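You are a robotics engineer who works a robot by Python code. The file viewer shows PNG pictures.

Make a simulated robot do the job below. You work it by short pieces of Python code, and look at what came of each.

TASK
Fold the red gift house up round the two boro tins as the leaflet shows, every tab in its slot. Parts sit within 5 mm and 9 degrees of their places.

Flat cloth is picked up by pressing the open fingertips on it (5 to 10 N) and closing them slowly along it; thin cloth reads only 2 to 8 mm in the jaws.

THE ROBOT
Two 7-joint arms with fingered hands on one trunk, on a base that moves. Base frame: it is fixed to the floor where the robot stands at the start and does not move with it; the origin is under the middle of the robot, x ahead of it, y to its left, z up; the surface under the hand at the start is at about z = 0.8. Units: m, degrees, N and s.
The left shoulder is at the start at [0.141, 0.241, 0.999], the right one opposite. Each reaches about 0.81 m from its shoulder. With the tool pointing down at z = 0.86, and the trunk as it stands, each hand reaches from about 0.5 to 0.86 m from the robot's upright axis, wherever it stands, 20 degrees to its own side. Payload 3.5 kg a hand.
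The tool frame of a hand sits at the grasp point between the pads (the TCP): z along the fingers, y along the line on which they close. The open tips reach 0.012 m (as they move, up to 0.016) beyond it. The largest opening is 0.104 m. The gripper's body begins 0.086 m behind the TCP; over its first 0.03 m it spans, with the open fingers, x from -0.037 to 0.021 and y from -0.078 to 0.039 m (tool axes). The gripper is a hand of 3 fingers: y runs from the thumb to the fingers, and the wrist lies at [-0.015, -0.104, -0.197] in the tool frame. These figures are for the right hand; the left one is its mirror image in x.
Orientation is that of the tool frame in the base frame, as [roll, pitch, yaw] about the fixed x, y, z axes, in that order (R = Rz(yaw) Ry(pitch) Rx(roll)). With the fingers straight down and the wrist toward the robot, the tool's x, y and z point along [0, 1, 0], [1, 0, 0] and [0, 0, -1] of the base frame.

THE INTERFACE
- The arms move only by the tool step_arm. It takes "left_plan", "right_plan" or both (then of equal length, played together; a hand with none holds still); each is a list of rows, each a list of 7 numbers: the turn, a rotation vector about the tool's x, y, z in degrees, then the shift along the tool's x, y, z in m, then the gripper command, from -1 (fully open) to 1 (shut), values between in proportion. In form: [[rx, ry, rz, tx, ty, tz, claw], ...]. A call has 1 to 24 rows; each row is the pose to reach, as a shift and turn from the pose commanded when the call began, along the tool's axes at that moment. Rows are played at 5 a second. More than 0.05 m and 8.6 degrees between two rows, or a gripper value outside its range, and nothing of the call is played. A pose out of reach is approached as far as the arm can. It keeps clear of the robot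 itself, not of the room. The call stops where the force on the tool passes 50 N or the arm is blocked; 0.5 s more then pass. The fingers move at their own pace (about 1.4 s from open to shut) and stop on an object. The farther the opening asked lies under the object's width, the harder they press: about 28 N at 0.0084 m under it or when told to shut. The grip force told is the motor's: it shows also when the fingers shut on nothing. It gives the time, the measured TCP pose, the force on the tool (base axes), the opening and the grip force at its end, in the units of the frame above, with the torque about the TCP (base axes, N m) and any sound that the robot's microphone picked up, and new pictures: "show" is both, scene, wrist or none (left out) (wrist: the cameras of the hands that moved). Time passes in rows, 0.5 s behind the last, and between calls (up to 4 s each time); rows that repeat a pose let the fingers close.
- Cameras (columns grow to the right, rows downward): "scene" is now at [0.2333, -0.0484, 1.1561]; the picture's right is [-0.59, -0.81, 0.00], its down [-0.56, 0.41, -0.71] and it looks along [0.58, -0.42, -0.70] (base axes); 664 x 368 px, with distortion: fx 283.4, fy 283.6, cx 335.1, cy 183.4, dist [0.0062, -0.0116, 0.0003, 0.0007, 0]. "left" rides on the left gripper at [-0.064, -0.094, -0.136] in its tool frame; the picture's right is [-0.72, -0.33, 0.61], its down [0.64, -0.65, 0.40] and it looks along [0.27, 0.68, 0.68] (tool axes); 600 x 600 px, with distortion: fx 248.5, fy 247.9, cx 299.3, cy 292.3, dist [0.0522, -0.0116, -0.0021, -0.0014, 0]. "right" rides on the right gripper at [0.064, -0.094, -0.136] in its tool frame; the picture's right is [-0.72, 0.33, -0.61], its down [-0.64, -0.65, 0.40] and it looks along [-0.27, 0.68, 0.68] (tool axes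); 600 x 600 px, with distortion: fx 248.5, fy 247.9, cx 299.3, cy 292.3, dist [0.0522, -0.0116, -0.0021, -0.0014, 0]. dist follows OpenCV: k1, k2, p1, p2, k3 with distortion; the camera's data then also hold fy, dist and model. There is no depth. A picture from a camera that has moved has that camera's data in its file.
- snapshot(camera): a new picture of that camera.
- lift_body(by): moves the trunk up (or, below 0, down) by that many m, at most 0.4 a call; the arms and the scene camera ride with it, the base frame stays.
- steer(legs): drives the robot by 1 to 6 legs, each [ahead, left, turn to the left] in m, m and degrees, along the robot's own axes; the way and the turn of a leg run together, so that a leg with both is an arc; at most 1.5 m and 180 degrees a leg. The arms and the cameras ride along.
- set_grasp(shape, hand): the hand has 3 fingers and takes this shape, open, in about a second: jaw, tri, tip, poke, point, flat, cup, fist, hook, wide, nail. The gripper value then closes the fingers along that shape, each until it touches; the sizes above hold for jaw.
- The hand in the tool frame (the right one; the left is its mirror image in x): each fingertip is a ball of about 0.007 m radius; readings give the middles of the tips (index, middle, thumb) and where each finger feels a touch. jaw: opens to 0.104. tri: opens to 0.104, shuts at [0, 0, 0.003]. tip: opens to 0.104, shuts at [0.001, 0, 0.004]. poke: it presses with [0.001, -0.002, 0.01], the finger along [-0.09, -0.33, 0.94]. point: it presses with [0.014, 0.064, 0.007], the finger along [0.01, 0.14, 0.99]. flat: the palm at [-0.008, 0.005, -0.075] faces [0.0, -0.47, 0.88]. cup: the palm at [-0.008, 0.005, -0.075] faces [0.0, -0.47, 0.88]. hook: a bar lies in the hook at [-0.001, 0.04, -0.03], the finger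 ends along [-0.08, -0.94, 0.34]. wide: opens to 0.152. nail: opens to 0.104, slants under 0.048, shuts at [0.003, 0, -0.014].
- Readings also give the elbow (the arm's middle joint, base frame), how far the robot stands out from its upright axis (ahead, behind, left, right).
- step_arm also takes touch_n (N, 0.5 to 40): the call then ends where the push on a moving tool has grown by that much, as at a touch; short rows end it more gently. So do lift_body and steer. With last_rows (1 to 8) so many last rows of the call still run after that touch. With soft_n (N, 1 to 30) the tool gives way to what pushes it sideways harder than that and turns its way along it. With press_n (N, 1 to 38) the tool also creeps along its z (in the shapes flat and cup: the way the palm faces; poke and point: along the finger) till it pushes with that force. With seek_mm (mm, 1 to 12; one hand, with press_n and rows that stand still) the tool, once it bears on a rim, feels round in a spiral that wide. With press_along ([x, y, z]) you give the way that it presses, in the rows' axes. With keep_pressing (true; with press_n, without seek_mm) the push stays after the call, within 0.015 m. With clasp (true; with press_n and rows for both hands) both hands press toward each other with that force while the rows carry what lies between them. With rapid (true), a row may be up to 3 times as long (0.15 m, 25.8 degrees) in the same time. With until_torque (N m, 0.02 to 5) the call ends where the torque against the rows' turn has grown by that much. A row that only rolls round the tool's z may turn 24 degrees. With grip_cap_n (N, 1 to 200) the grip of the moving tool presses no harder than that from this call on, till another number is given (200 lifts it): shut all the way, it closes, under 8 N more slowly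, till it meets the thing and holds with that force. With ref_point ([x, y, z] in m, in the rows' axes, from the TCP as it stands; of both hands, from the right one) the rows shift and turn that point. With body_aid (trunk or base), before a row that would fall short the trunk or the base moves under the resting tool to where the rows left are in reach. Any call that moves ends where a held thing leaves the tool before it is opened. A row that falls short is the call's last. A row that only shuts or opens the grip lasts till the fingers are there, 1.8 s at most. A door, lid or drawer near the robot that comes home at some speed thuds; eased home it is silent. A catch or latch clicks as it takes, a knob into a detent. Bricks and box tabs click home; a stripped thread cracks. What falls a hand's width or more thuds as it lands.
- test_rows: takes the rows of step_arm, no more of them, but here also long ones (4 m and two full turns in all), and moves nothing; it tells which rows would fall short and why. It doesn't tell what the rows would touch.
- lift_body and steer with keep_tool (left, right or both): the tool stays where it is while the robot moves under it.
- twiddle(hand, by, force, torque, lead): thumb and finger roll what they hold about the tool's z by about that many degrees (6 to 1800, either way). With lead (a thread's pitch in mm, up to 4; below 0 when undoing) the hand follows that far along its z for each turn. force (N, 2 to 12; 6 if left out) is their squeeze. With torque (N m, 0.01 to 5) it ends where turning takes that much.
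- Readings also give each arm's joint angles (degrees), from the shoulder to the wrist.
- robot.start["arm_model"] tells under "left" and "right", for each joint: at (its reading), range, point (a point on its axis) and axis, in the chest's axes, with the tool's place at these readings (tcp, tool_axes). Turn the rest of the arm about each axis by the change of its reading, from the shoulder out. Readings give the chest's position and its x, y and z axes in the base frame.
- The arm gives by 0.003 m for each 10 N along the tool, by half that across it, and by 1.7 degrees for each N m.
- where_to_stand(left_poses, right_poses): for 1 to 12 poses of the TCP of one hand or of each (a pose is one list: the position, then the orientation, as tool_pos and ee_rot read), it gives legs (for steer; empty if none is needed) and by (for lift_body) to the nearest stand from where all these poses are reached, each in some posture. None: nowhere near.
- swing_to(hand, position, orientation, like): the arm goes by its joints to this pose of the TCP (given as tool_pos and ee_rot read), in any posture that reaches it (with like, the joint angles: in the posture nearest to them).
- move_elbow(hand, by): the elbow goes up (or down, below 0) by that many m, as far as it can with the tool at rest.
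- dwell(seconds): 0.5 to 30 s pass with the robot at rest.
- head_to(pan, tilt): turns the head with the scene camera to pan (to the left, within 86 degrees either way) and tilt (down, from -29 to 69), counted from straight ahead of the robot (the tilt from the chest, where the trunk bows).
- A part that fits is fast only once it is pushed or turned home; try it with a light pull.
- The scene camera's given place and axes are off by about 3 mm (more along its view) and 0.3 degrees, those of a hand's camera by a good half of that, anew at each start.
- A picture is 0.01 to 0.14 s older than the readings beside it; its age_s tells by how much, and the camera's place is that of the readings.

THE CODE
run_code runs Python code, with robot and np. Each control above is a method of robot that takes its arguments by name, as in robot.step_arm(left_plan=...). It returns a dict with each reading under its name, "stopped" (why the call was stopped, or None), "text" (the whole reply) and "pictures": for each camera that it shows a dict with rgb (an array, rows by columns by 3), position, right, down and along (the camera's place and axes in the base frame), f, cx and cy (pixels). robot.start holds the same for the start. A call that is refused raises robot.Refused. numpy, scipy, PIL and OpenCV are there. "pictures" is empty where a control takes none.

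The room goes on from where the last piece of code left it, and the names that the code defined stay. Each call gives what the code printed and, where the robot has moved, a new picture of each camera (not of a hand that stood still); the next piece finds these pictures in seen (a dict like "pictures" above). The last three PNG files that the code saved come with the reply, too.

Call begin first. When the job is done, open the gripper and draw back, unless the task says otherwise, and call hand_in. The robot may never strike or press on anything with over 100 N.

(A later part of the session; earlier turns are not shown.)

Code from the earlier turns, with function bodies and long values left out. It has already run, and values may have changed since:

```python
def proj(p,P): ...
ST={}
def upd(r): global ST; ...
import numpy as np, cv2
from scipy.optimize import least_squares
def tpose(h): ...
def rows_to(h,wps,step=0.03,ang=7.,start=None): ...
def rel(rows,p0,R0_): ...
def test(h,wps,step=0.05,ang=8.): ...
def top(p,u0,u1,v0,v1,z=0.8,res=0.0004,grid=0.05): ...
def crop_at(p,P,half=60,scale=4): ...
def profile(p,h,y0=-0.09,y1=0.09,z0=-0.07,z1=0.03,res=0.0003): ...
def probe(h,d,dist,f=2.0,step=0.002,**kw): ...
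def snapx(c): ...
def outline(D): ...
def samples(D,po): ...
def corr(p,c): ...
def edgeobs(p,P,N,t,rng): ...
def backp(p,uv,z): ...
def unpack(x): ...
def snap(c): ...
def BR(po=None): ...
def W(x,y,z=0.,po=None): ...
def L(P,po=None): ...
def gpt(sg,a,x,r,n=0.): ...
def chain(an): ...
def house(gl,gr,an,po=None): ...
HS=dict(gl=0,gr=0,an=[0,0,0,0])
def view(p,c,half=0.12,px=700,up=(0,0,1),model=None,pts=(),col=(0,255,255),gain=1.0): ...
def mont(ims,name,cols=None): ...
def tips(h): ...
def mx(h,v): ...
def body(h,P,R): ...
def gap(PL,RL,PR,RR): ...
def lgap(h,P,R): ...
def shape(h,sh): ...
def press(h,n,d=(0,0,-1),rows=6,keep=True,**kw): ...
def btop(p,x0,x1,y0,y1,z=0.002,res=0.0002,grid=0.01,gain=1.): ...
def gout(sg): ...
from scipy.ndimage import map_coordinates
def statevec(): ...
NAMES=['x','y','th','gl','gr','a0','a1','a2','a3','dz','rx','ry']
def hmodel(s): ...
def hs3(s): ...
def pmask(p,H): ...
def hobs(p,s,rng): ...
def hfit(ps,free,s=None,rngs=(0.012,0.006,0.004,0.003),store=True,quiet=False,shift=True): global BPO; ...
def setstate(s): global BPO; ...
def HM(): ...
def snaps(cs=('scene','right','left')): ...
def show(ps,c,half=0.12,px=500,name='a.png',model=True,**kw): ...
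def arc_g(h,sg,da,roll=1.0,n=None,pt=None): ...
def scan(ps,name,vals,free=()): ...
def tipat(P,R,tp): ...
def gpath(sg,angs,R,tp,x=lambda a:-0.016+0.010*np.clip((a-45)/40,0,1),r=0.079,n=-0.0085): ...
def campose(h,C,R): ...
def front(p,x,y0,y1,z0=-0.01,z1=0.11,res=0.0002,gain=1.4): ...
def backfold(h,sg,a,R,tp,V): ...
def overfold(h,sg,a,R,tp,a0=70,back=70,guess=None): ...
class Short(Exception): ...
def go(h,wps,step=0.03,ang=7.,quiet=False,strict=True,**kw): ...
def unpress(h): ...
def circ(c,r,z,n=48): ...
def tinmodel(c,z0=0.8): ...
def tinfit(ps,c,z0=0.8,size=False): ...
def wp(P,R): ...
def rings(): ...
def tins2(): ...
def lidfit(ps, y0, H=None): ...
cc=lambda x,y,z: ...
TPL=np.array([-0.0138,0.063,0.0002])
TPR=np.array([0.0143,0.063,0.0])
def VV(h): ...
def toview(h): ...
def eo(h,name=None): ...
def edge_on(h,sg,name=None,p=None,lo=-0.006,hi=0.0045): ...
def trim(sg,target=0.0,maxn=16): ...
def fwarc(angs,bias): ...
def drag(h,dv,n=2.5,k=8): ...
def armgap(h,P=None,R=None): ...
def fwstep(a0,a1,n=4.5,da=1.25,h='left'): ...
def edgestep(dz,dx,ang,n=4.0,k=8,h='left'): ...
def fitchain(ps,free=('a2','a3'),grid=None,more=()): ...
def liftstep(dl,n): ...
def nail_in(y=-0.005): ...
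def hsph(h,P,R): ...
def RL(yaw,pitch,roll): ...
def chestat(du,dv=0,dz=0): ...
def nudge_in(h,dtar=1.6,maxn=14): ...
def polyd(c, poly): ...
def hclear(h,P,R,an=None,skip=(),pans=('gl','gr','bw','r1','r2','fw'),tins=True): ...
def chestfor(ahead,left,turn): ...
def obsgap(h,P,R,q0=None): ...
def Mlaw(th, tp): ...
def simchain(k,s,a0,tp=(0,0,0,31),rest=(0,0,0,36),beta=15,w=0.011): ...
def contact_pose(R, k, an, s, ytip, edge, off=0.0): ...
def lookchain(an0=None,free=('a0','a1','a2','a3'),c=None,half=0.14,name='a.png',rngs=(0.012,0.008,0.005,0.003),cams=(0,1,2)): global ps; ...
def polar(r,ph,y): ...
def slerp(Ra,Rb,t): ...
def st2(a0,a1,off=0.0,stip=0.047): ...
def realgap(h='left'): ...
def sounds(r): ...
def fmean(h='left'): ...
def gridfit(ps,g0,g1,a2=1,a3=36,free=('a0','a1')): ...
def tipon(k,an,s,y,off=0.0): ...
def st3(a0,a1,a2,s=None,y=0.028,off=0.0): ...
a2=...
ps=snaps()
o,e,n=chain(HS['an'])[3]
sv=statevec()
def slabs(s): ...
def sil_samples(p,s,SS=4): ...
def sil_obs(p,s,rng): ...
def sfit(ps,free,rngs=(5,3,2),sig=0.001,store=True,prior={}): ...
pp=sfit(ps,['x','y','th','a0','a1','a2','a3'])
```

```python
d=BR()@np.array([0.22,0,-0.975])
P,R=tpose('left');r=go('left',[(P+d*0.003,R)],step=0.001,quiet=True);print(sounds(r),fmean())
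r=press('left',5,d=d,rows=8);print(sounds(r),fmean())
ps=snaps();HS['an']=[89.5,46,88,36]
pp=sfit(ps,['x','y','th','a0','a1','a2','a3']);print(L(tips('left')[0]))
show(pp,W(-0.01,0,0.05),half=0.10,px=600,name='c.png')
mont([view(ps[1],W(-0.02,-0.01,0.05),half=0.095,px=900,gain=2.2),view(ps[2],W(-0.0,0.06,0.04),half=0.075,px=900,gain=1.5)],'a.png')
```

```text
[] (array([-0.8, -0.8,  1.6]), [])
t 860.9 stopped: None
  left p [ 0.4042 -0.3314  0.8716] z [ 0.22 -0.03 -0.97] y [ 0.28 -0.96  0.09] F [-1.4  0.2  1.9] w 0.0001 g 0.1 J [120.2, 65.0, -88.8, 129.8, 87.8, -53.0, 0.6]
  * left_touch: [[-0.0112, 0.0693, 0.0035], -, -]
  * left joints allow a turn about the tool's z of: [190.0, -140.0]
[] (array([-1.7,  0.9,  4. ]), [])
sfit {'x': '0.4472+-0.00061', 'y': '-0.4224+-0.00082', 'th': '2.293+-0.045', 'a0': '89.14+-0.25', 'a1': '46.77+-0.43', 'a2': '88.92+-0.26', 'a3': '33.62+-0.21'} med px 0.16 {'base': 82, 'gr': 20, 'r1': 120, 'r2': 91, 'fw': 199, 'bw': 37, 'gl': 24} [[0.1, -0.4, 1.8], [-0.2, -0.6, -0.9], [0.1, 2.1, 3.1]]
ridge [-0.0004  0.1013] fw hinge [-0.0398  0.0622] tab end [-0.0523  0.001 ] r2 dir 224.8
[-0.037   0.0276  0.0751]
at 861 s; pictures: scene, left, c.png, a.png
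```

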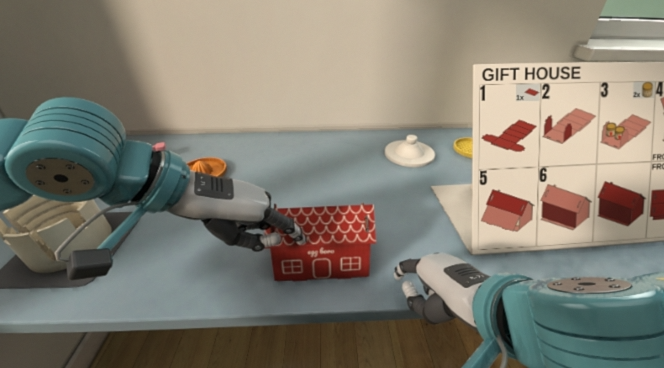

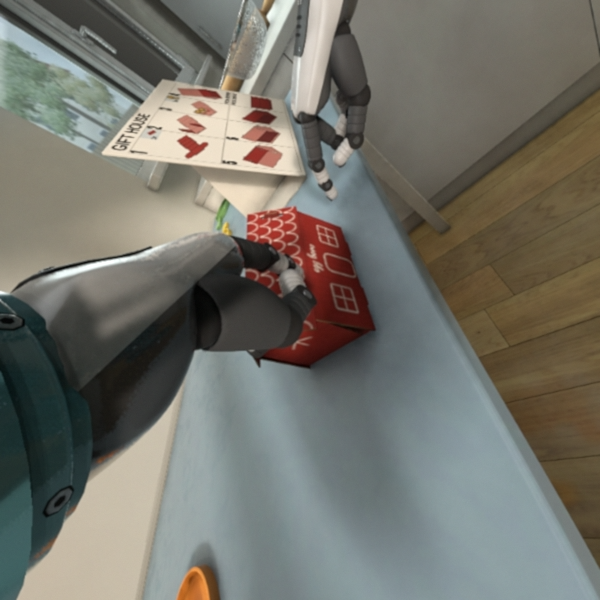

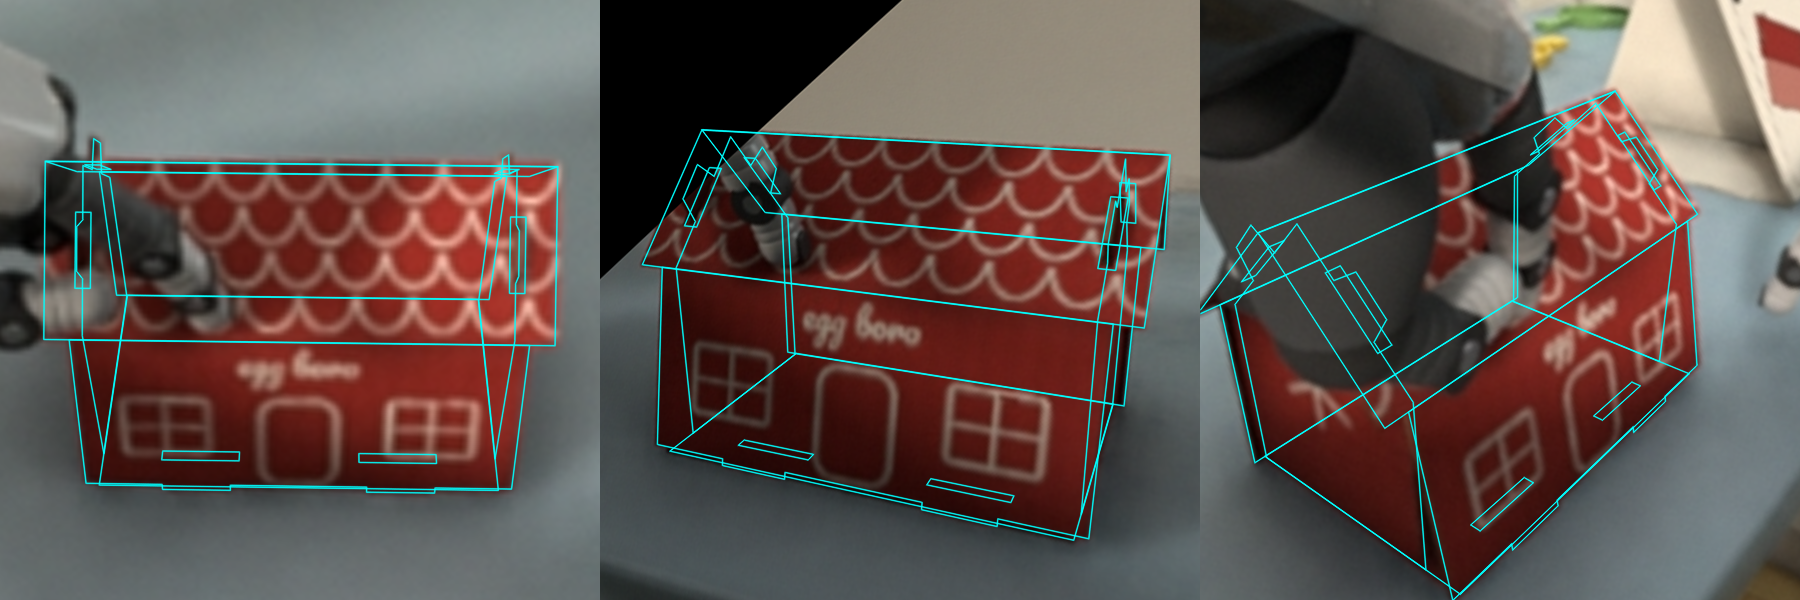

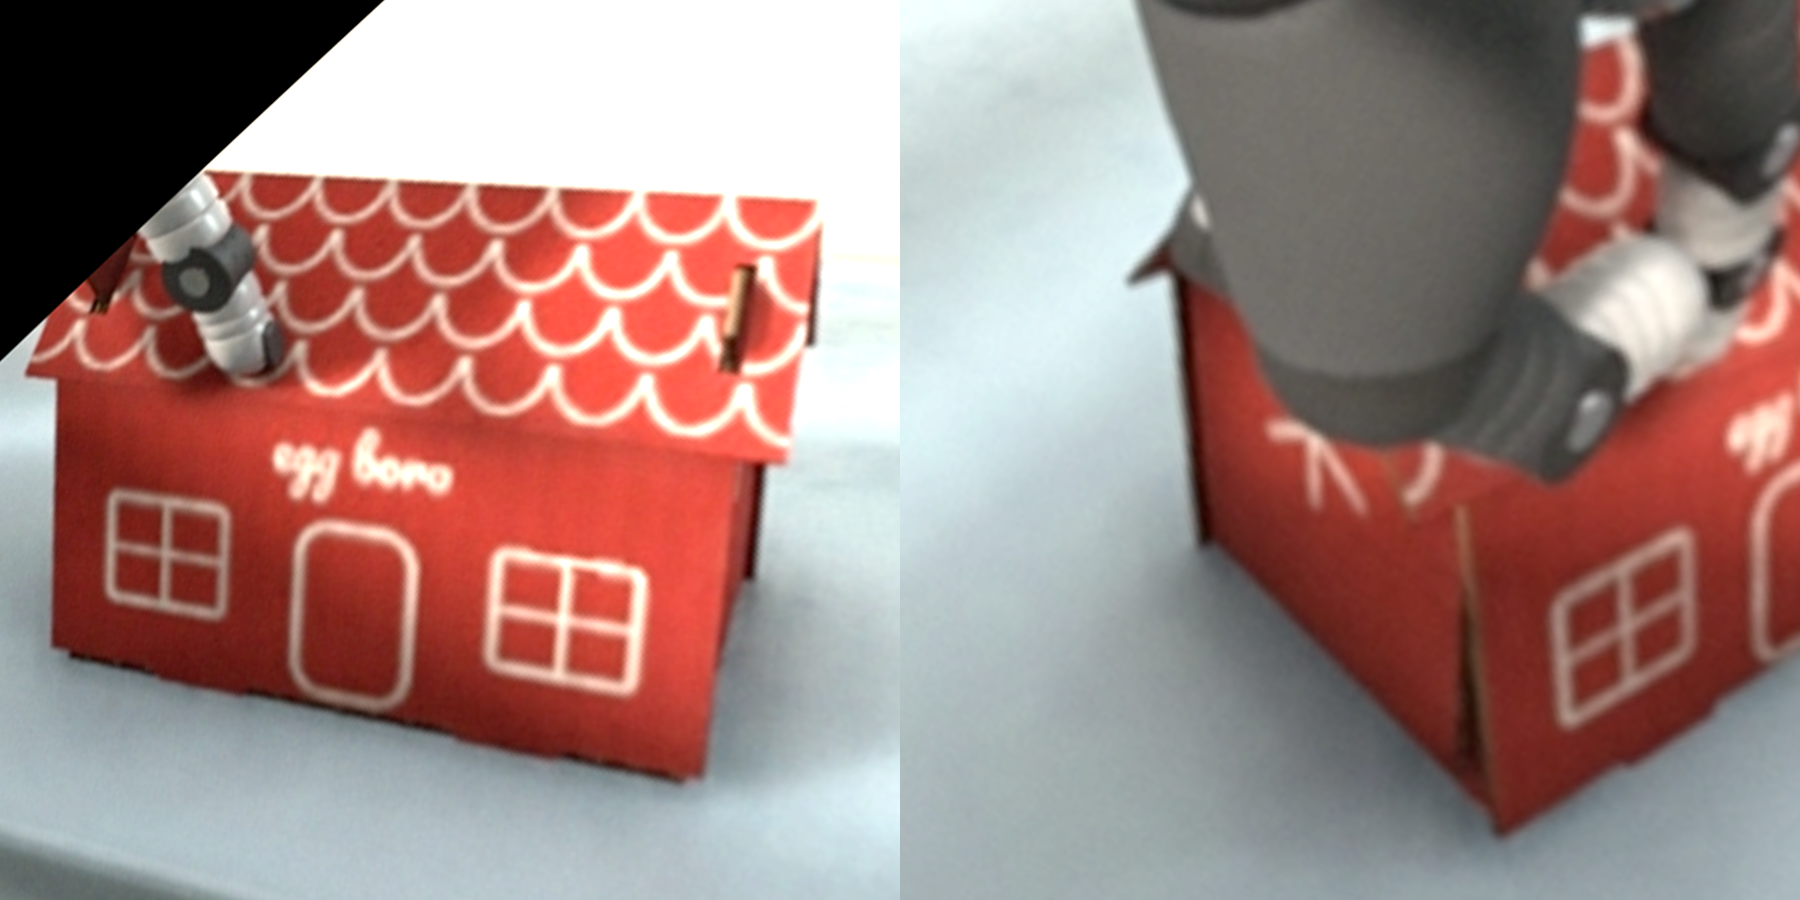

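```python
n=BR()@np.array([-0.6,0,0.8])
P,R=tpose('left')
r=upd(robot.step_arm(left_plan=rel([(P+n*0.0011*k,R,-1.0) for k in(1,2,3,4)],P,R)));print(sounds(r),ST.get('left_still pressing with'),fmean())
ps=snaps();HS['an']=[89.3,46.5,86,36]
pp=sfit(ps,['x','y','th','a0','a1','a2','a3'],prior={'a0':(89.3,1.0)});tp=L(tips('left')[0]);o,e,n=chain(HS['an'])[2];print(tp,(tp-o)@e,(tp-o)@n,ST.get('left_touch'))
show(pp,W(-0.01,0,0.05),half=0.10,px=600,name='c.png')
```

```text
[] None (array([-0.4,  0.4,  1. ]), [])
sfit {'x': '0.4483+-0.00068', 'y': '-0.4213+-0.00068', 'th': '1.175+-0.05', 'a0': '88.58+-0.38', 'a1': '47.46+-0.61', 'a2': '86.3+-0.29', 'a3': '33.72+-0.21'} med px 0.15 {'gr': 24, 'r1': 126, 'r2': 99, 'fw': 198, 'base': 31, 'bw': 39, 'gl': 24} [[-0.0, -0.1, 1.3], [-0.3, -0.5, -1.2], [0.3, 0.7, 1.6]]
ridge [0.0001 0.1012] fw hinge [-0.0409  0.0638] tab end [-0.056   0.0032] r2 dir 222.3
[-0.041   0.0283  0.075 ] 0.04799453893390717 -0.008281342070151573 [[-0.0114, 0.0679, 0.0062], None, None]
at 863 s; pictures: scene, c.png
```

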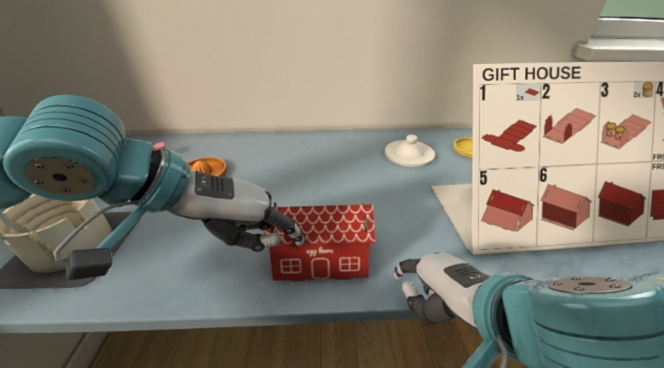

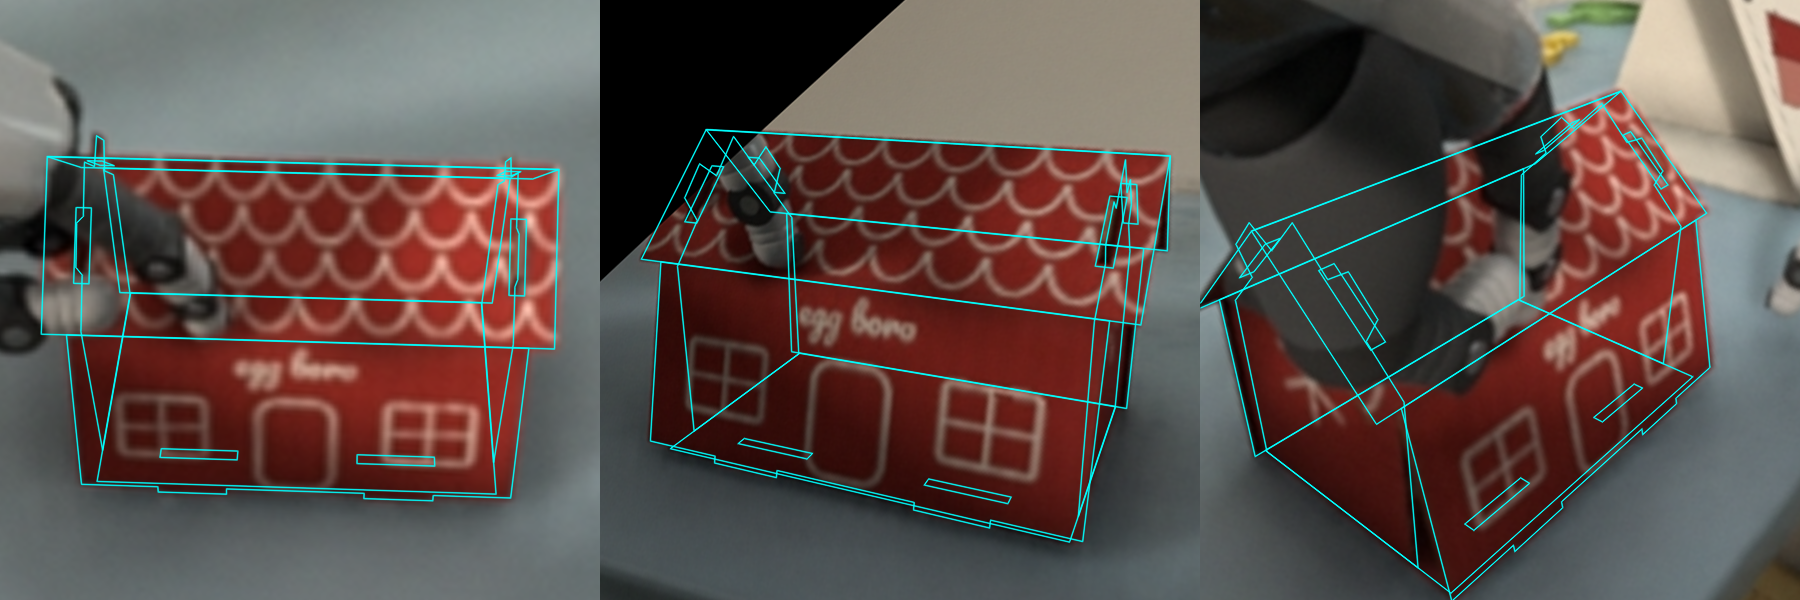

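```python
def tipstate():
    tp=L(tips('left')[0]);o,e,n=chain(HS['an'])[2];print('left tip',np.round(tp,4),'s %.4f n %.4f'%((tp-o)@e,(tp-o)@n),ST.get('left_touch'),ST['left_contact_force'])
def seeall(an=None,prior={'a0':(89.3,1.0)},name='c.png',half=0.10):
    global ps,pp
    ps=snaps()
    if an is not None: HS['an']=list(map(float,an))
    pp=sfit(ps,['x','y','th','a0','a1','a2','a3'],prior=prior);tipstate()
    show(pp,W(-0.01,0,0.05),half=half,px=600,name=name)
P,R=tpose('left');o,e,n=chain(HS['an'])[2]
dv=BR()@(-e*0.011-n*0.0022)
r=go('left',[(P+BR()@(-n*0.0015),R),(P+dv,R)],step=0.0015,quiet=True);print(sounds(r),fmean())
seeall([89,47,83,34])
```

```text
[] (array([-0.7, -0.1,  0.6]), [])
sfit {'x': '0.4525+-0.00063', 'y': '-0.4211+-0.00066', 'th': '-0.5393+-0.055', 'a0': '87.23+-0.28', 'a1': '45.25+-0.45', 'a2': '79.7+-0.24', 'a3': '33.29+-0.22'} med px 0.13 {'r1': 127, 'r2': 96, 'fw': 181, 'base': 56, 'gr': 24, 'bw': 56, 'gl': 24} [[0.2, -0.1, 1.5], [0.0, -0.5, -1.1], [-0.2, 0.6, 2.6]]
ridge [0.004  0.1036] fw hinge [-0.043  0.074] tab end [-0.0689  0.0171] r2 dir 212.2
left tip [-0.0403  0.0265  0.0873] s 0.0461 n -0.0098 [[-0.0106, 0.066, 0.0059], None, None] [-0.7, -0.1, 0.6]
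at 866 s; pictures: scene, left, c.png
```

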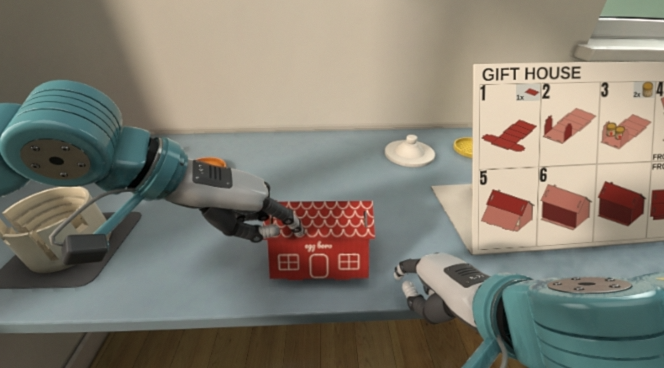

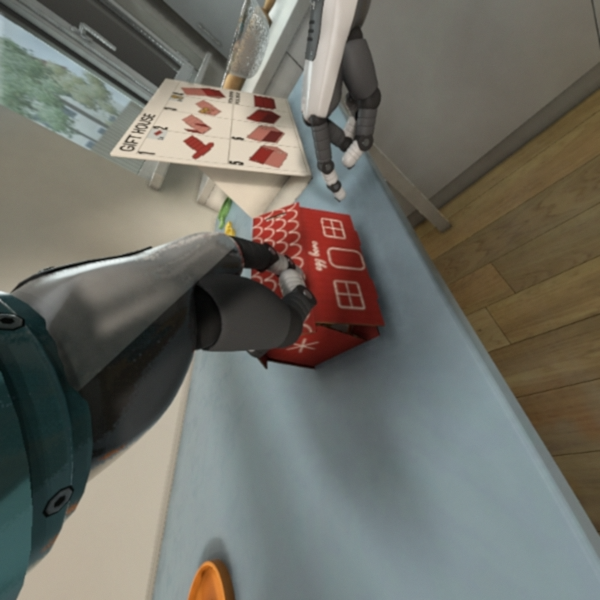

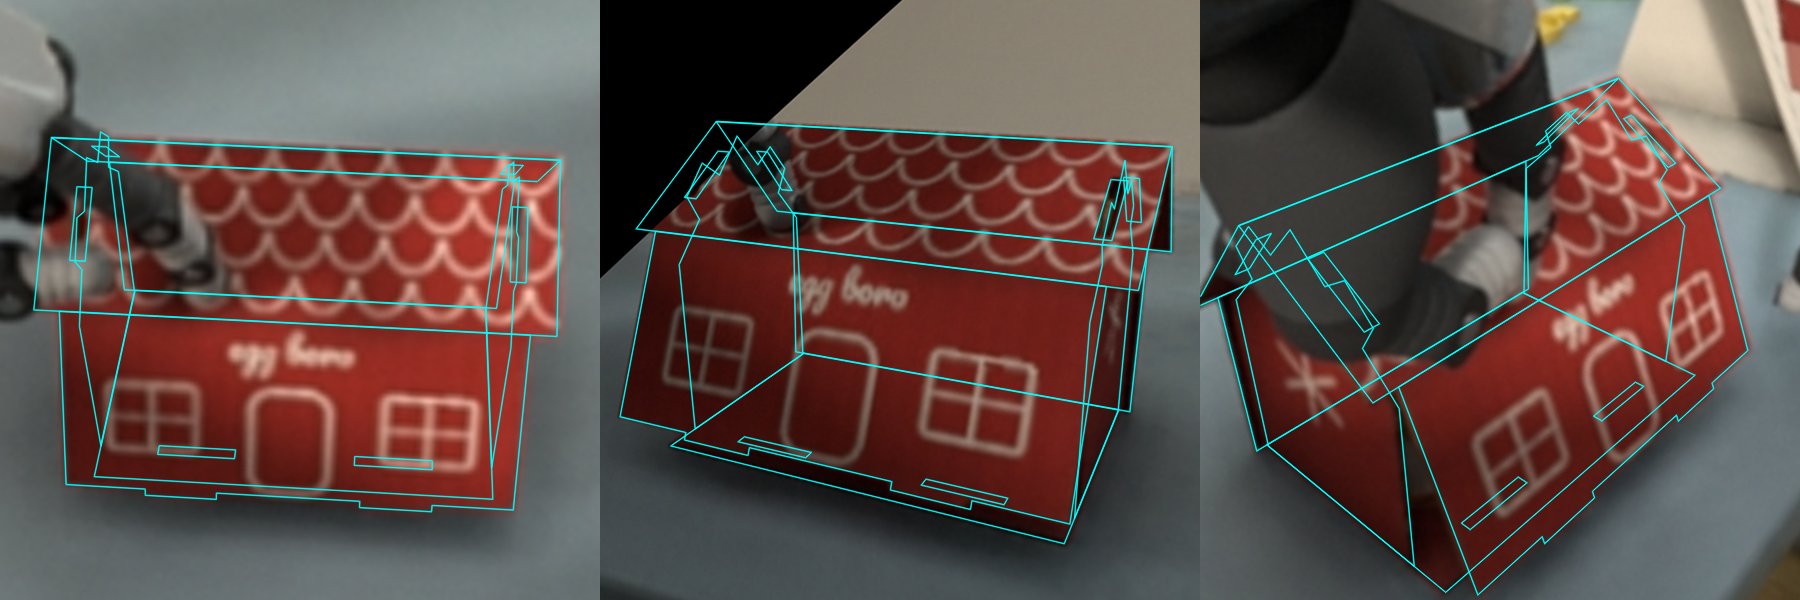

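```python
def roof_to(an2,step=0.0015):
    tp=L(tips('left')[0]);o,e,n=chain(HS['an'])[2];s_,n_=(tp-o)@e,(tp-o)@n
    o2,e2,n2=chain(list(an2)+[35])[2];t2=o2+e2*s_+n2*n_;t2[1]=tp[1]
    P,R=tpose('left');dv=BR()@(t2-tp);print('move',np.round(t2-tp,4))
    k=max(1,int(np.ceil(np.linalg.norm(dv)/step)))
    r=upd(robot.step_arm(left_plan=rel([(P+dv*(i+1)/k,R,-1.0) for i in range(k)],P,R)));print(sounds(r),r['stopped'],fmean())
roof_to([89.5,46,84])
seeall([89,46,84,33])
RP=RL(16,12,0)
wR=[tipat(W(-0.092,-0.10,0.02),RL(8,6,0),TPR),tipat(W(-0.092,-0.05,0.018),RL(10,8,0),TPR),tipat(W(-0.085,-0.003,0.016),RP,TPR)]
rows=rows_to('right',wR,0.012,4)
print([hclear('right',q[0],q[1],pans=('fw',),tins=False)['fw'][0] for q in rows],gap(*tpose('left'),*wR[-1]))
test('right',wR+[tipat(W(-0.046,-0.003,0.016),RP,TPR)])
```

```text
move [-0.0021  0.     -0.0075]
[] None (array([-0.4,  0.6,  1.3]), [])
sfit {'x': '0.4518+-0.00067', 'y': '-0.421+-0.0006', 'th': '-0.4455+-0.053', 'a0': '87.88+-0.25', 'a1': '45.62+-0.41', 'a2': '87.51+-0.25', 'a3': '33.79+-0.24'} med px 0.15 {'base': 90, 'r1': 131, 'r2': 100, 'fw': 159, 'gr': 24, 'bw': 47, 'gl': 24} [[-0.1, -0.0, 1.4], [-0.4, -0.2, -1.3], [0.5, 0.3, 0.9]]
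ridge [0.0026 0.1029] fw hinge [-0.0393  0.0665] tab end [-0.0557  0.0062] r2 dir 221.0
left tip [-0.0404  0.0245  0.077 ] s 0.0494 n -0.0086 [[-0.0109, 0.0687, 0.0053], None, None] [-0.4, 0.6, 1.3]
[37, 37, 40, 35, 31, 30, 30, 30, 28, 26, 25, 23] (0.099, (0, 0))
right hand would fall short: row 1 (row 1: joint 4 at its end (1 is at the shoulder); short by 0.024 m and 2.0 degrees; another posture of the arm reaches the last pose; with body_aid the robot looks for a place from which the rows are in reach)
right fingertips at the last pose, as now bent (base frame): [[0.283, -0.515, 0.815], [0.203, -0.54, 0.856], [0.246, -0.511, 0.835]]
at 868 s; pictures: scene, left, c.png
```

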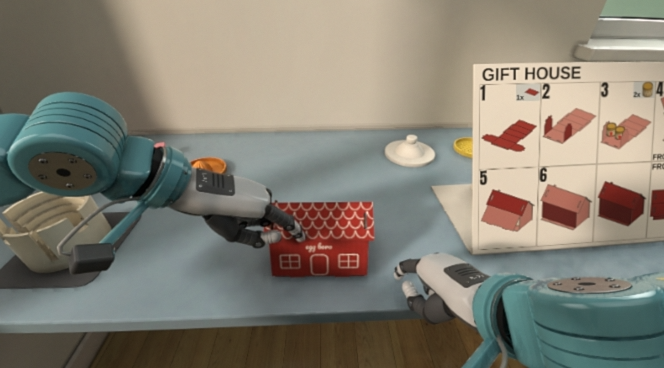

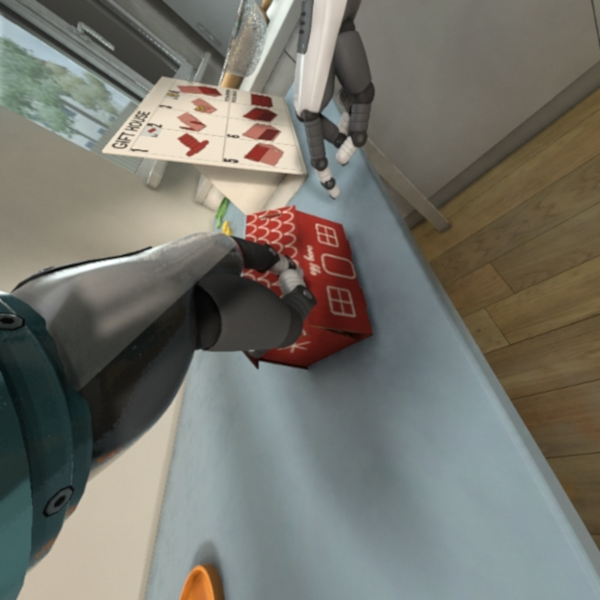

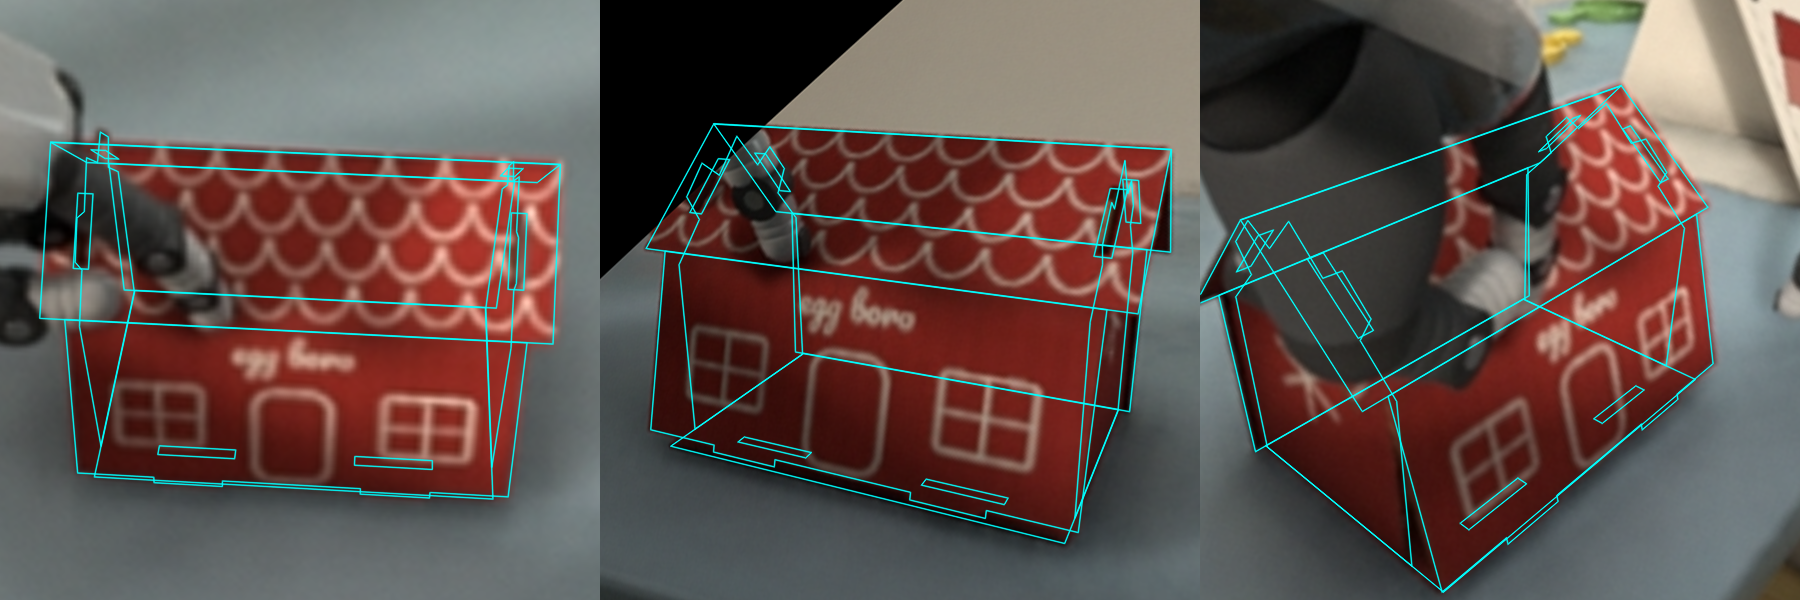

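```python
print(L(tips('right')[0]))
wR=[tipat(W(-0.074,-0.06,0.018),RL(9,7,0),TPR),tipat(W(-0.072,-0.003,0.017),RP,TPR)]
rows=rows_to('right',wR,0.012,4)
cl=[hclear('right',q[0],q[1],pans=('fw',),tins=False)['fw'][0] for q in rows];print(cl);assert min(cl)>5
go('right',wR,step=0.02,ang=4)
seeall();print('right tip',L(tips('right')[0]))
```

```text
[-0.0654 -0.1161  0.0189]
[29, 19, 13, 11, 13, 12, 12, 11, 11, 11]
t 869.8 stopped: None
  right p [ 0.3251 -0.4558  0.8014] z [ 0.19  0.05 -0.98] y [0.94 0.26 0.2 ] F [0.8 0.9 0.6] w 0.0962 g 0.0 J [113.9, 16.5, -98.3, 136.2, 39.0, -88.9, 99.1]
  * left_touch: [[-0.012, 0.0683, 0.0052], -, -]
  * right joints allow a turn about the tool's z of: [80.0, -60.0]
sfit {'x': '0.451+-0.00065', 'y': '-0.4208+-0.00071', 'th': '-0.6165+-0.085', 'a0': '87.9+-0.26', 'a1': '45.64+-0.46', 'a2': '87.6+-0.39', 'a3': '33.81+-0.36'} med px 0.15 {'base': 58, 'gl': 25, 'r1': 94, 'r2': 96, 'fw': 134, 'bw': 19} [[-0.4, 0.4, 0.9], [0.3, -1.0, -0.1], [0.1, 0.4, 0.7]]
ridge [0.0025 0.1029] fw hinge [-0.0393  0.0664] tab end [-0.0555  0.006 ] r2 dir 221.1
left tip [-0.0394  0.0256  0.0765] s 0.0489 n -0.0077 [[-0.012, 0.0683, 0.0052], None, None] [0.4, -0.5, 1.4]
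right tip [-0.0704 -0.0052  0.0142]
at 870 s; pictures: scene, right, left, c.png
```

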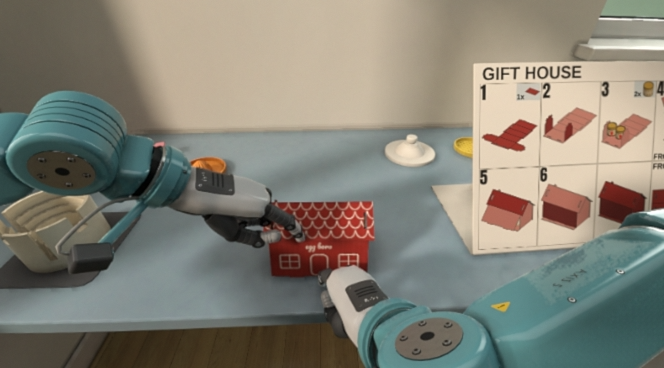

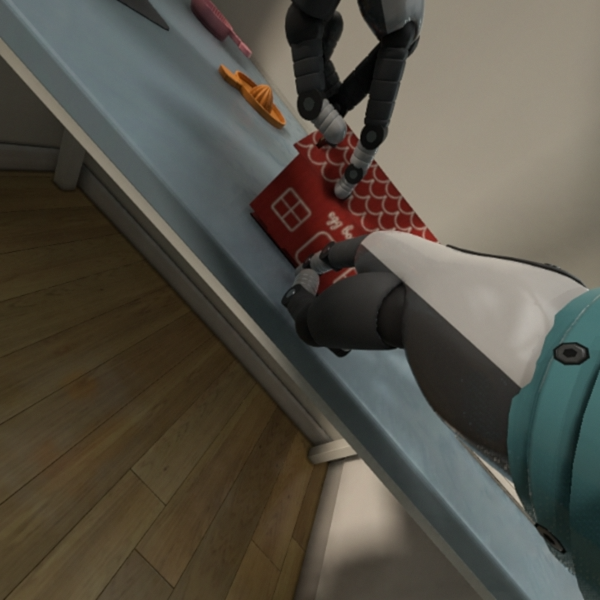

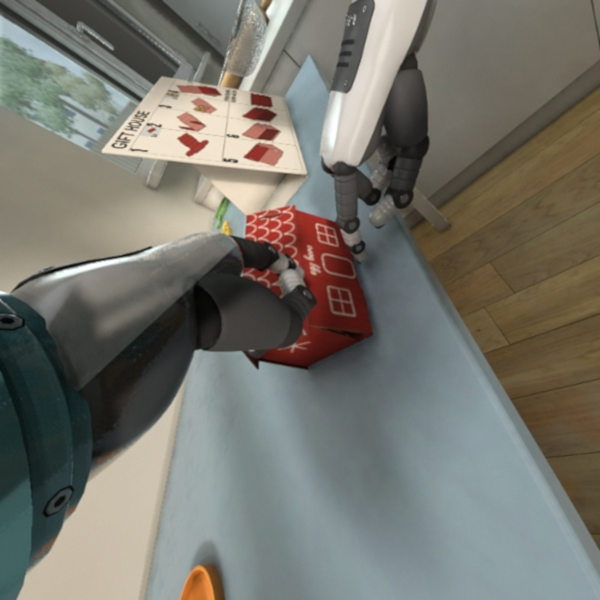

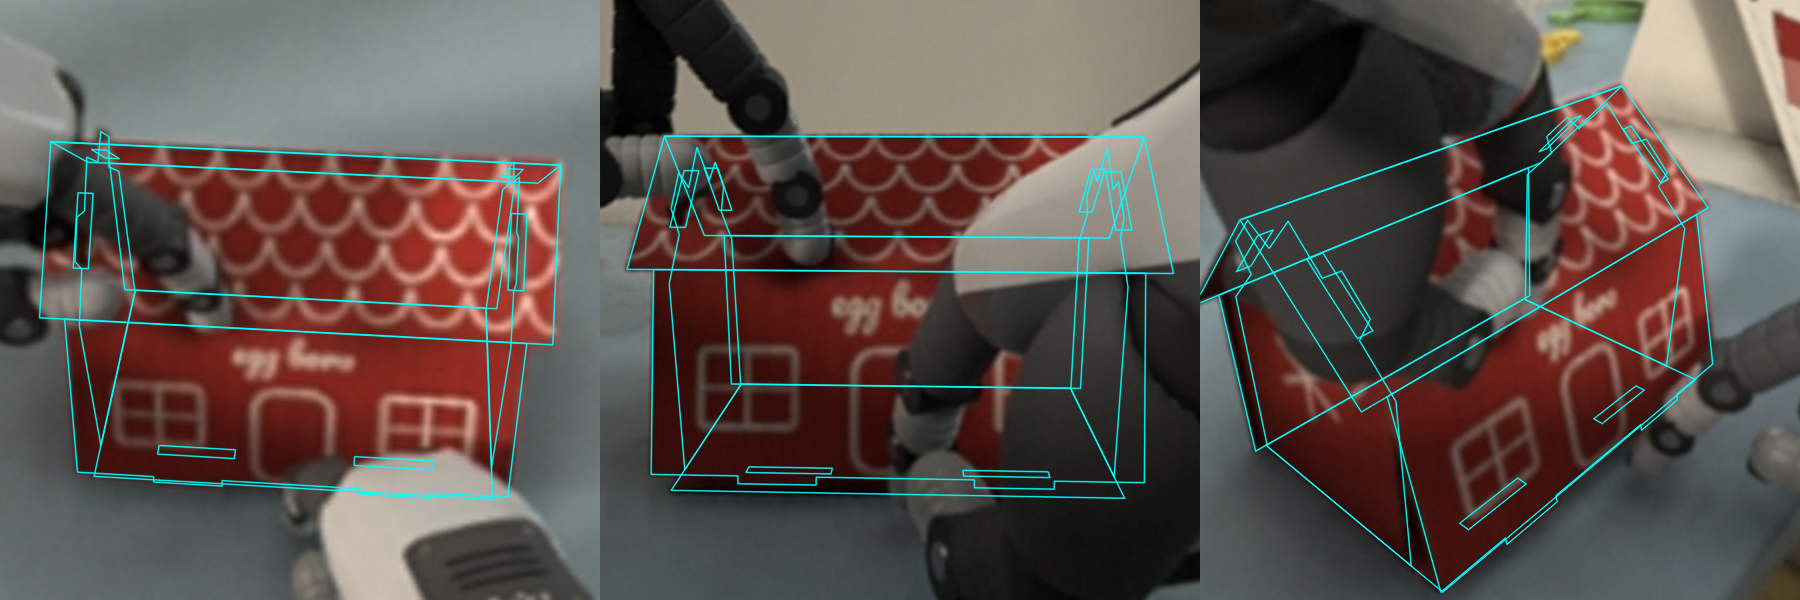

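```python
def rmove(tgt,step=0.002):
    tp=L(tips('right')[0]);P,R=tpose('right');dv=BR()@(np.array(tgt)-tp);k=max(1,int(np.ceil(np.linalg.norm(dv)/step)))
    r=upd(robot.step_arm(right_plan=rel([(P+dv*(i+1)/k,R,-1.0) for i in range(k)],P,R)));print(sounds(r),r['stopped'],fmean('right'),ST.get('right_touch'))
rmove([-0.064,0.002,0.019],0.004)
rmove([-0.052,0.002,0.018])
seeall([88,45.6,88,42]);print('right tip',L(tips('right')[0]))
```

```text
[] None (array([-0.6,  0.2,  0.2]), []) None
[] None (array([-0.8, -0.2,  0.1]), []) [[0.0107, 0.0691, 0.0045], None, None]
sfit {'x': '0.454+-0.00072', 'y': '-0.4206+-0.00079', 'th': '-1.309+-0.078', 'a0': '88.48+-0.24', 'a1': '44.61+-0.44', 'a2': '88.44+-0.41', 'a3': '42.85+-0.51'} med px 0.12 {'base': 88, 'gl': 25, 'r1': 88, 'r2': 90, 'fw': 79, 'bw': 19} [[-0.4, 0.2, 1.0], [0.9, -1.4, -0.5], [-0.3, 0.8, 1.1]]
ridge [0.0022 0.1032] fw hinge [-0.0393  0.0664] tab end [-0.0454  0.0042] r2 dir 221.5
left tip [-0.043   0.0247  0.0768] s 0.0514 n -0.0102 None [0.0, 0.1, -0.7]
right tip [-0.054   0.0032  0.0188]
at 874 s; pictures: scene, right, c.png
```

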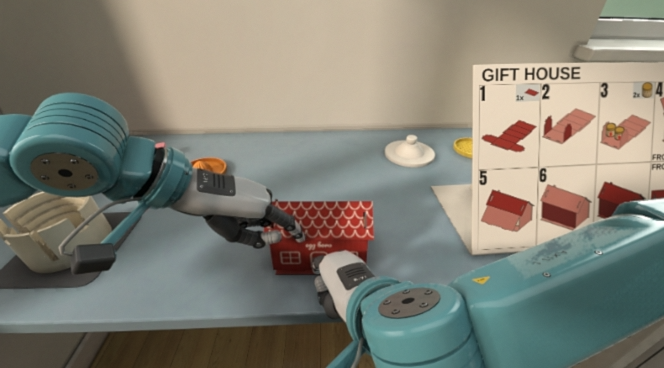

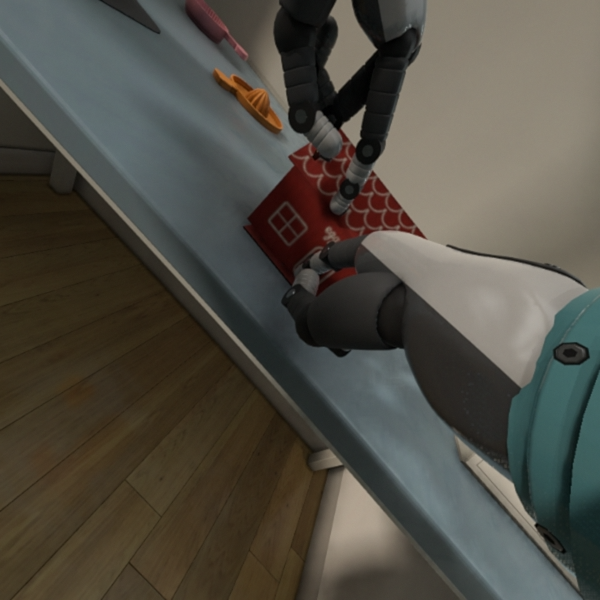

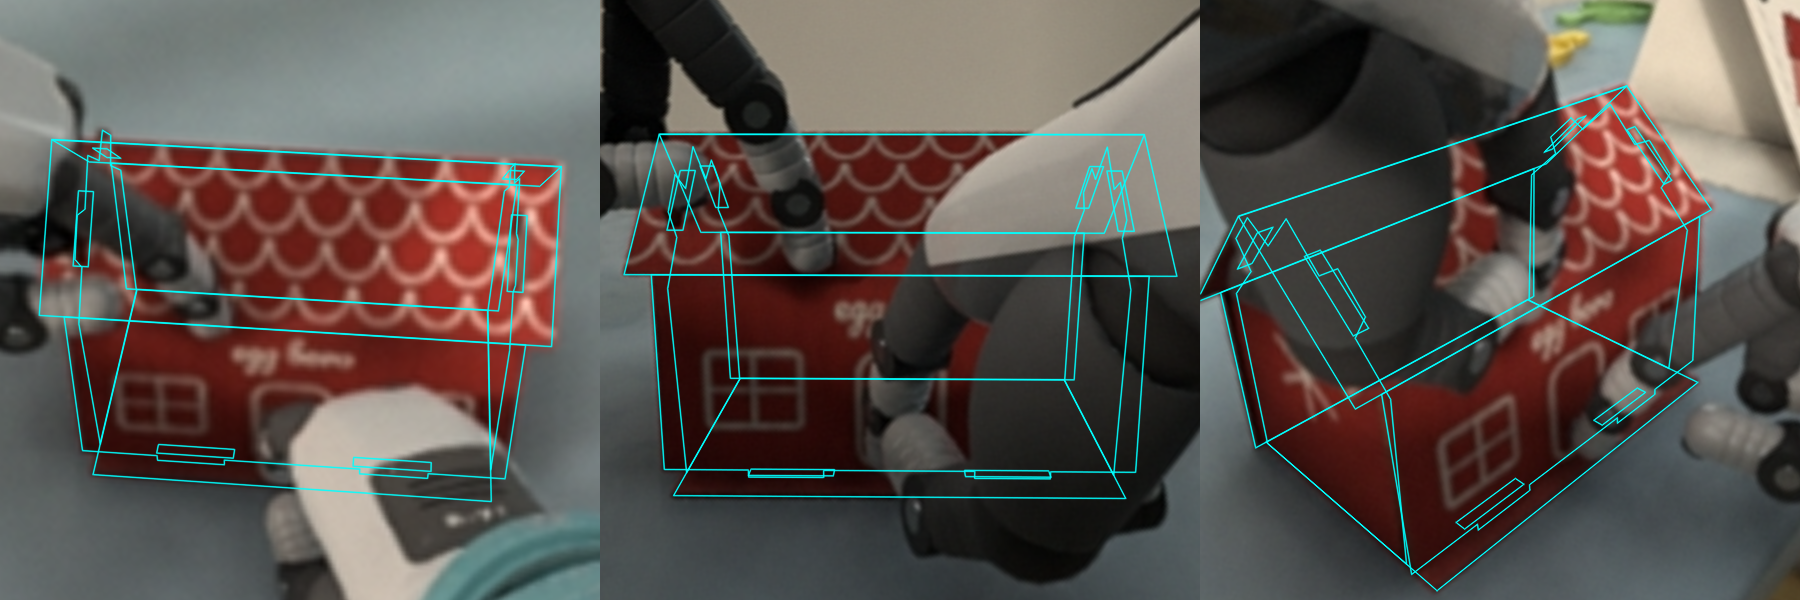

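```python
R4=RL(-85,3,-15);tp=L(tips('left')[0]);R=tpose('left')[1];an=list(HS['an'])
t1=tipon(1,an,0.038,0.012,-0.006)
w=[tipat(W(tp[0]-0.004,tp[1],tp[2]+0.012),R,TPL),tipat(W(-0.03,0.022,0.115),R,TPL),tipat(W(0.005,0.015,0.125),slerp(R,R4,0.7),TPL),tipat(W(t1[0]+0.004,t1[1],t1[2]+0.008),R4,TPL),tipat(W(*t1),R4,TPL)]
rows=rows_to('left',w,0.01,5)
cl=[min(v[0] for v in hclear('left',q[0],q[1],pans=('gl','r1','r2','fw'),tins=False).values()) for q in rows];print(cl,[gap(q[0],q[1],*tpose('right'))[0] for q in rows[::4]]);assert min(cl)>2
go('left',w,step=0.012,ang=6)
seeall();print('right tip',L(tips('right')[0]),ST.get('right_touch'))
```

```text
[8, 14, 16, 18, 20, 22, 19, 16, 13, 12, 14, 11, 11, 12, 13, 5] [0.079, 0.097, 0.125, 0.147]
t 876.9 stopped: None
  left p [ 0.4856 -0.3461  0.8921] z [-0.26 -0.06 -0.96] y [ 0.06 -1.    0.05] F [ 0.5 -0.3  0.4] w 0.096 g 0.2 J [113.1, 40.2, -81.3, 73.8, 126.4, -80.2, -38.6]
  * right_touch: [[0.01, 0.0694, 0.0056], -, -]
  * left joints allow a turn about the tool's z of: [50.0, -190.0]
sfit {'x': '0.456+-0.00071', 'y': '-0.4211+-0.00082', 'th': '-0.973+-0.052', 'a0': '88.47+-0.19', 'a1': '43.45+-0.36', 'a2': '88.14+-0.29', 'a3': '42.39+-0.36'} med px 0.15 {'base': 53, 'r1': 94, 'r2': 158, 'fw': 127, 'gl': 24, 'bw': 20} [[-0.8, 0.1, 1.2], [0.6, -1.5, -0.4], [0.1, 1.1, 1.0]]
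ridge [0.0031 0.104 ] fw hinge [-0.0394  0.0683] tab end [-0.0476  0.0063] r2 dir 220.1
left tip [0.0197 0.0128 0.0995] s -0.0099 n 0.0141 None [0.4, -0.4, 0.4]
right tip [-0.0549  0.0028  0.0193] [[0.01, 0.0694, 0.0056], None, None]
at 877 s; pictures: scene, left, c.png
```

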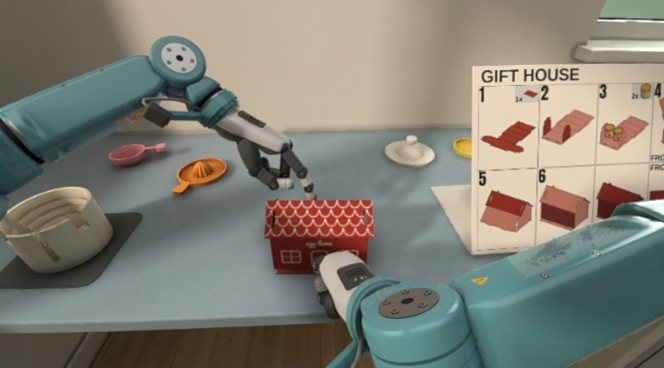

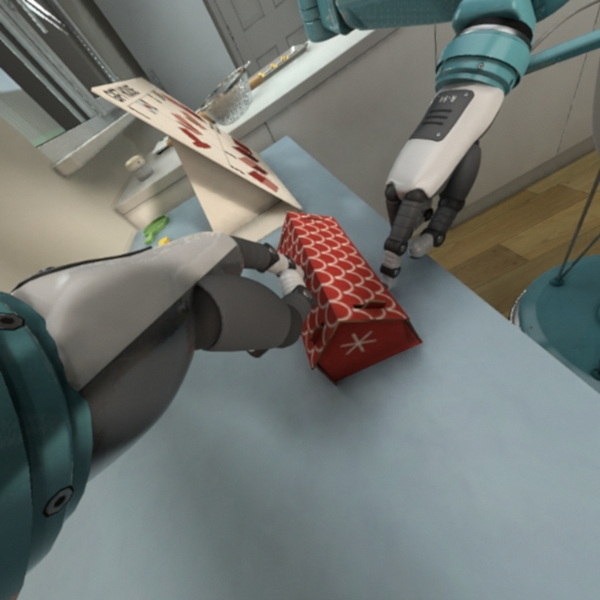

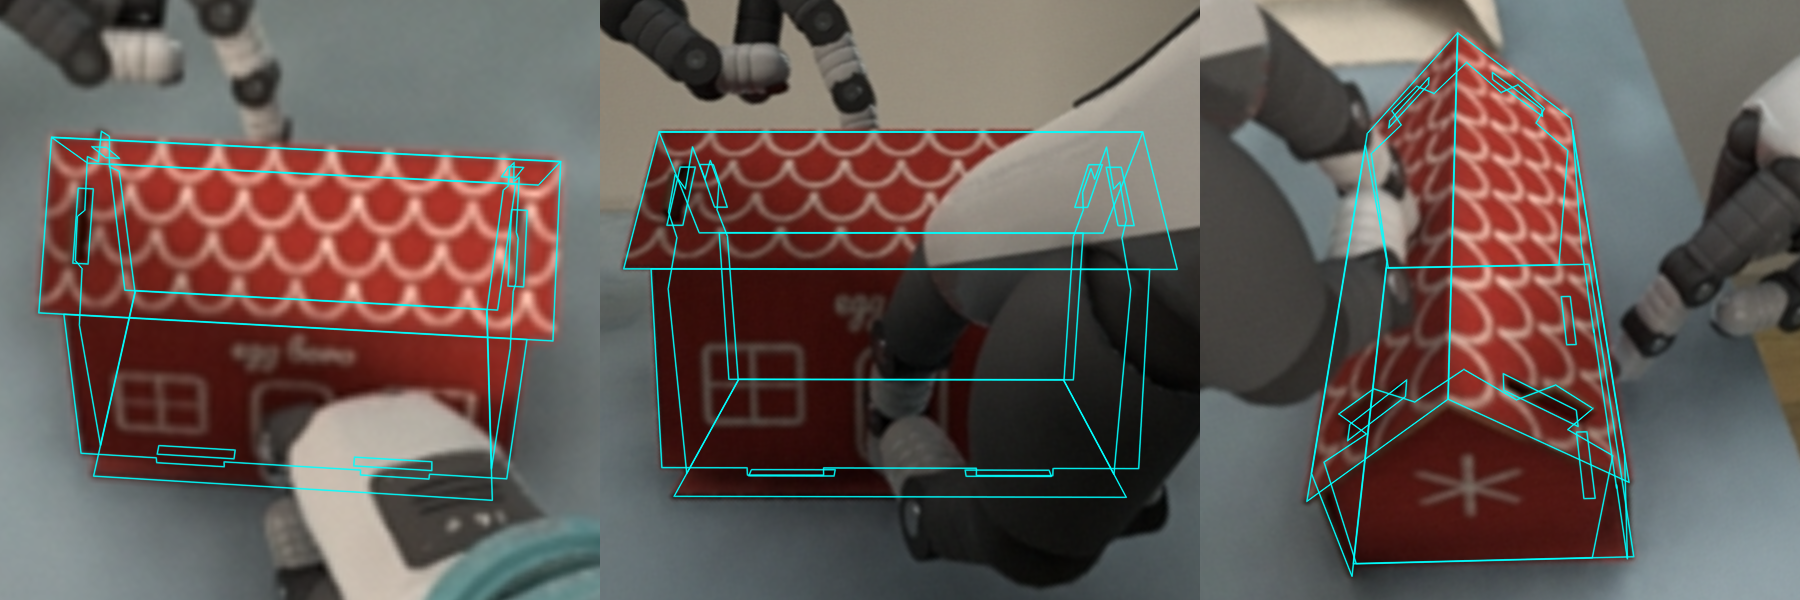

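```python
def lmove(tgt,step=0.0015):
    tp=L(tips('left')[0]);P,R=tpose('left');dv=BR()@(np.array(tgt)-tp);k=max(1,int(np.ceil(np.linalg.norm(dv)/step)))
    r=upd(robot.step_arm(left_plan=rel([(P+dv*(i+1)/k,R,-1.0) for i in range(k)],P,R)));print('L',sounds(r),r['stopped'],fmean('left'),ST.get('left_touch'))
t=tipon(1,[90,45,90,45],0.038,0.012,-0.001);print(t)
lmove(t)
rmove([-0.047,0.003,0.0185],0.0015)
seeall([89.5,45,89,46]);print('right tip',L(tips('right')[0]),ST.get('right_touch'),ST['right_contact_force'])
```

```text
[0.0169 0.012  0.0949]
L [] None (array([-1.1,  1.1,  0.9]), []) [[-0.0187, 0.0652, 0.0063], None, None]
[] None (array([ 0.3, -0.6, -0.5]), ['heard: click, click']) [[0.0106, 0.0708, 0.0057], None, None]
sfit {'x': '0.4568+-0.00073', 'y': '-0.4215+-0.00061', 'th': '-1.101+-0.051', 'a0': '89.77+-0.16', 'a1': '44.94+-0.31', 'a2': '89.97+-0.25', 'a3': '47.24+-0.49'} med px 0.13 {'base': 67, 'gl': 26, 'gr': 6, 'r1': 88, 'r2': 165, 'fw': 98, 'bw': 20} [[-0.3, -0.3, 1.6], [-0.5, -0.0, 0.3], [1.0, 0.3, 1.2]]
ridge [-0.0003  0.1021] fw hinge [-0.0398  0.0631] tab end [-0.0377  0.0007] r2 dir 224.7
left tip [0.0175 0.0124 0.0959] s -0.0082 n 0.0169 [[-0.0181, 0.0649, 0.0046], None, None] [1.0, -0.3, 0.6]
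right tip [-0.0479  0.0012  0.0193] [[0.0106, 0.0708, 0.0057], None, None] [0.3, -0.6, -0.5]
at 881 s; pictures: scene, right, left, c.png
```

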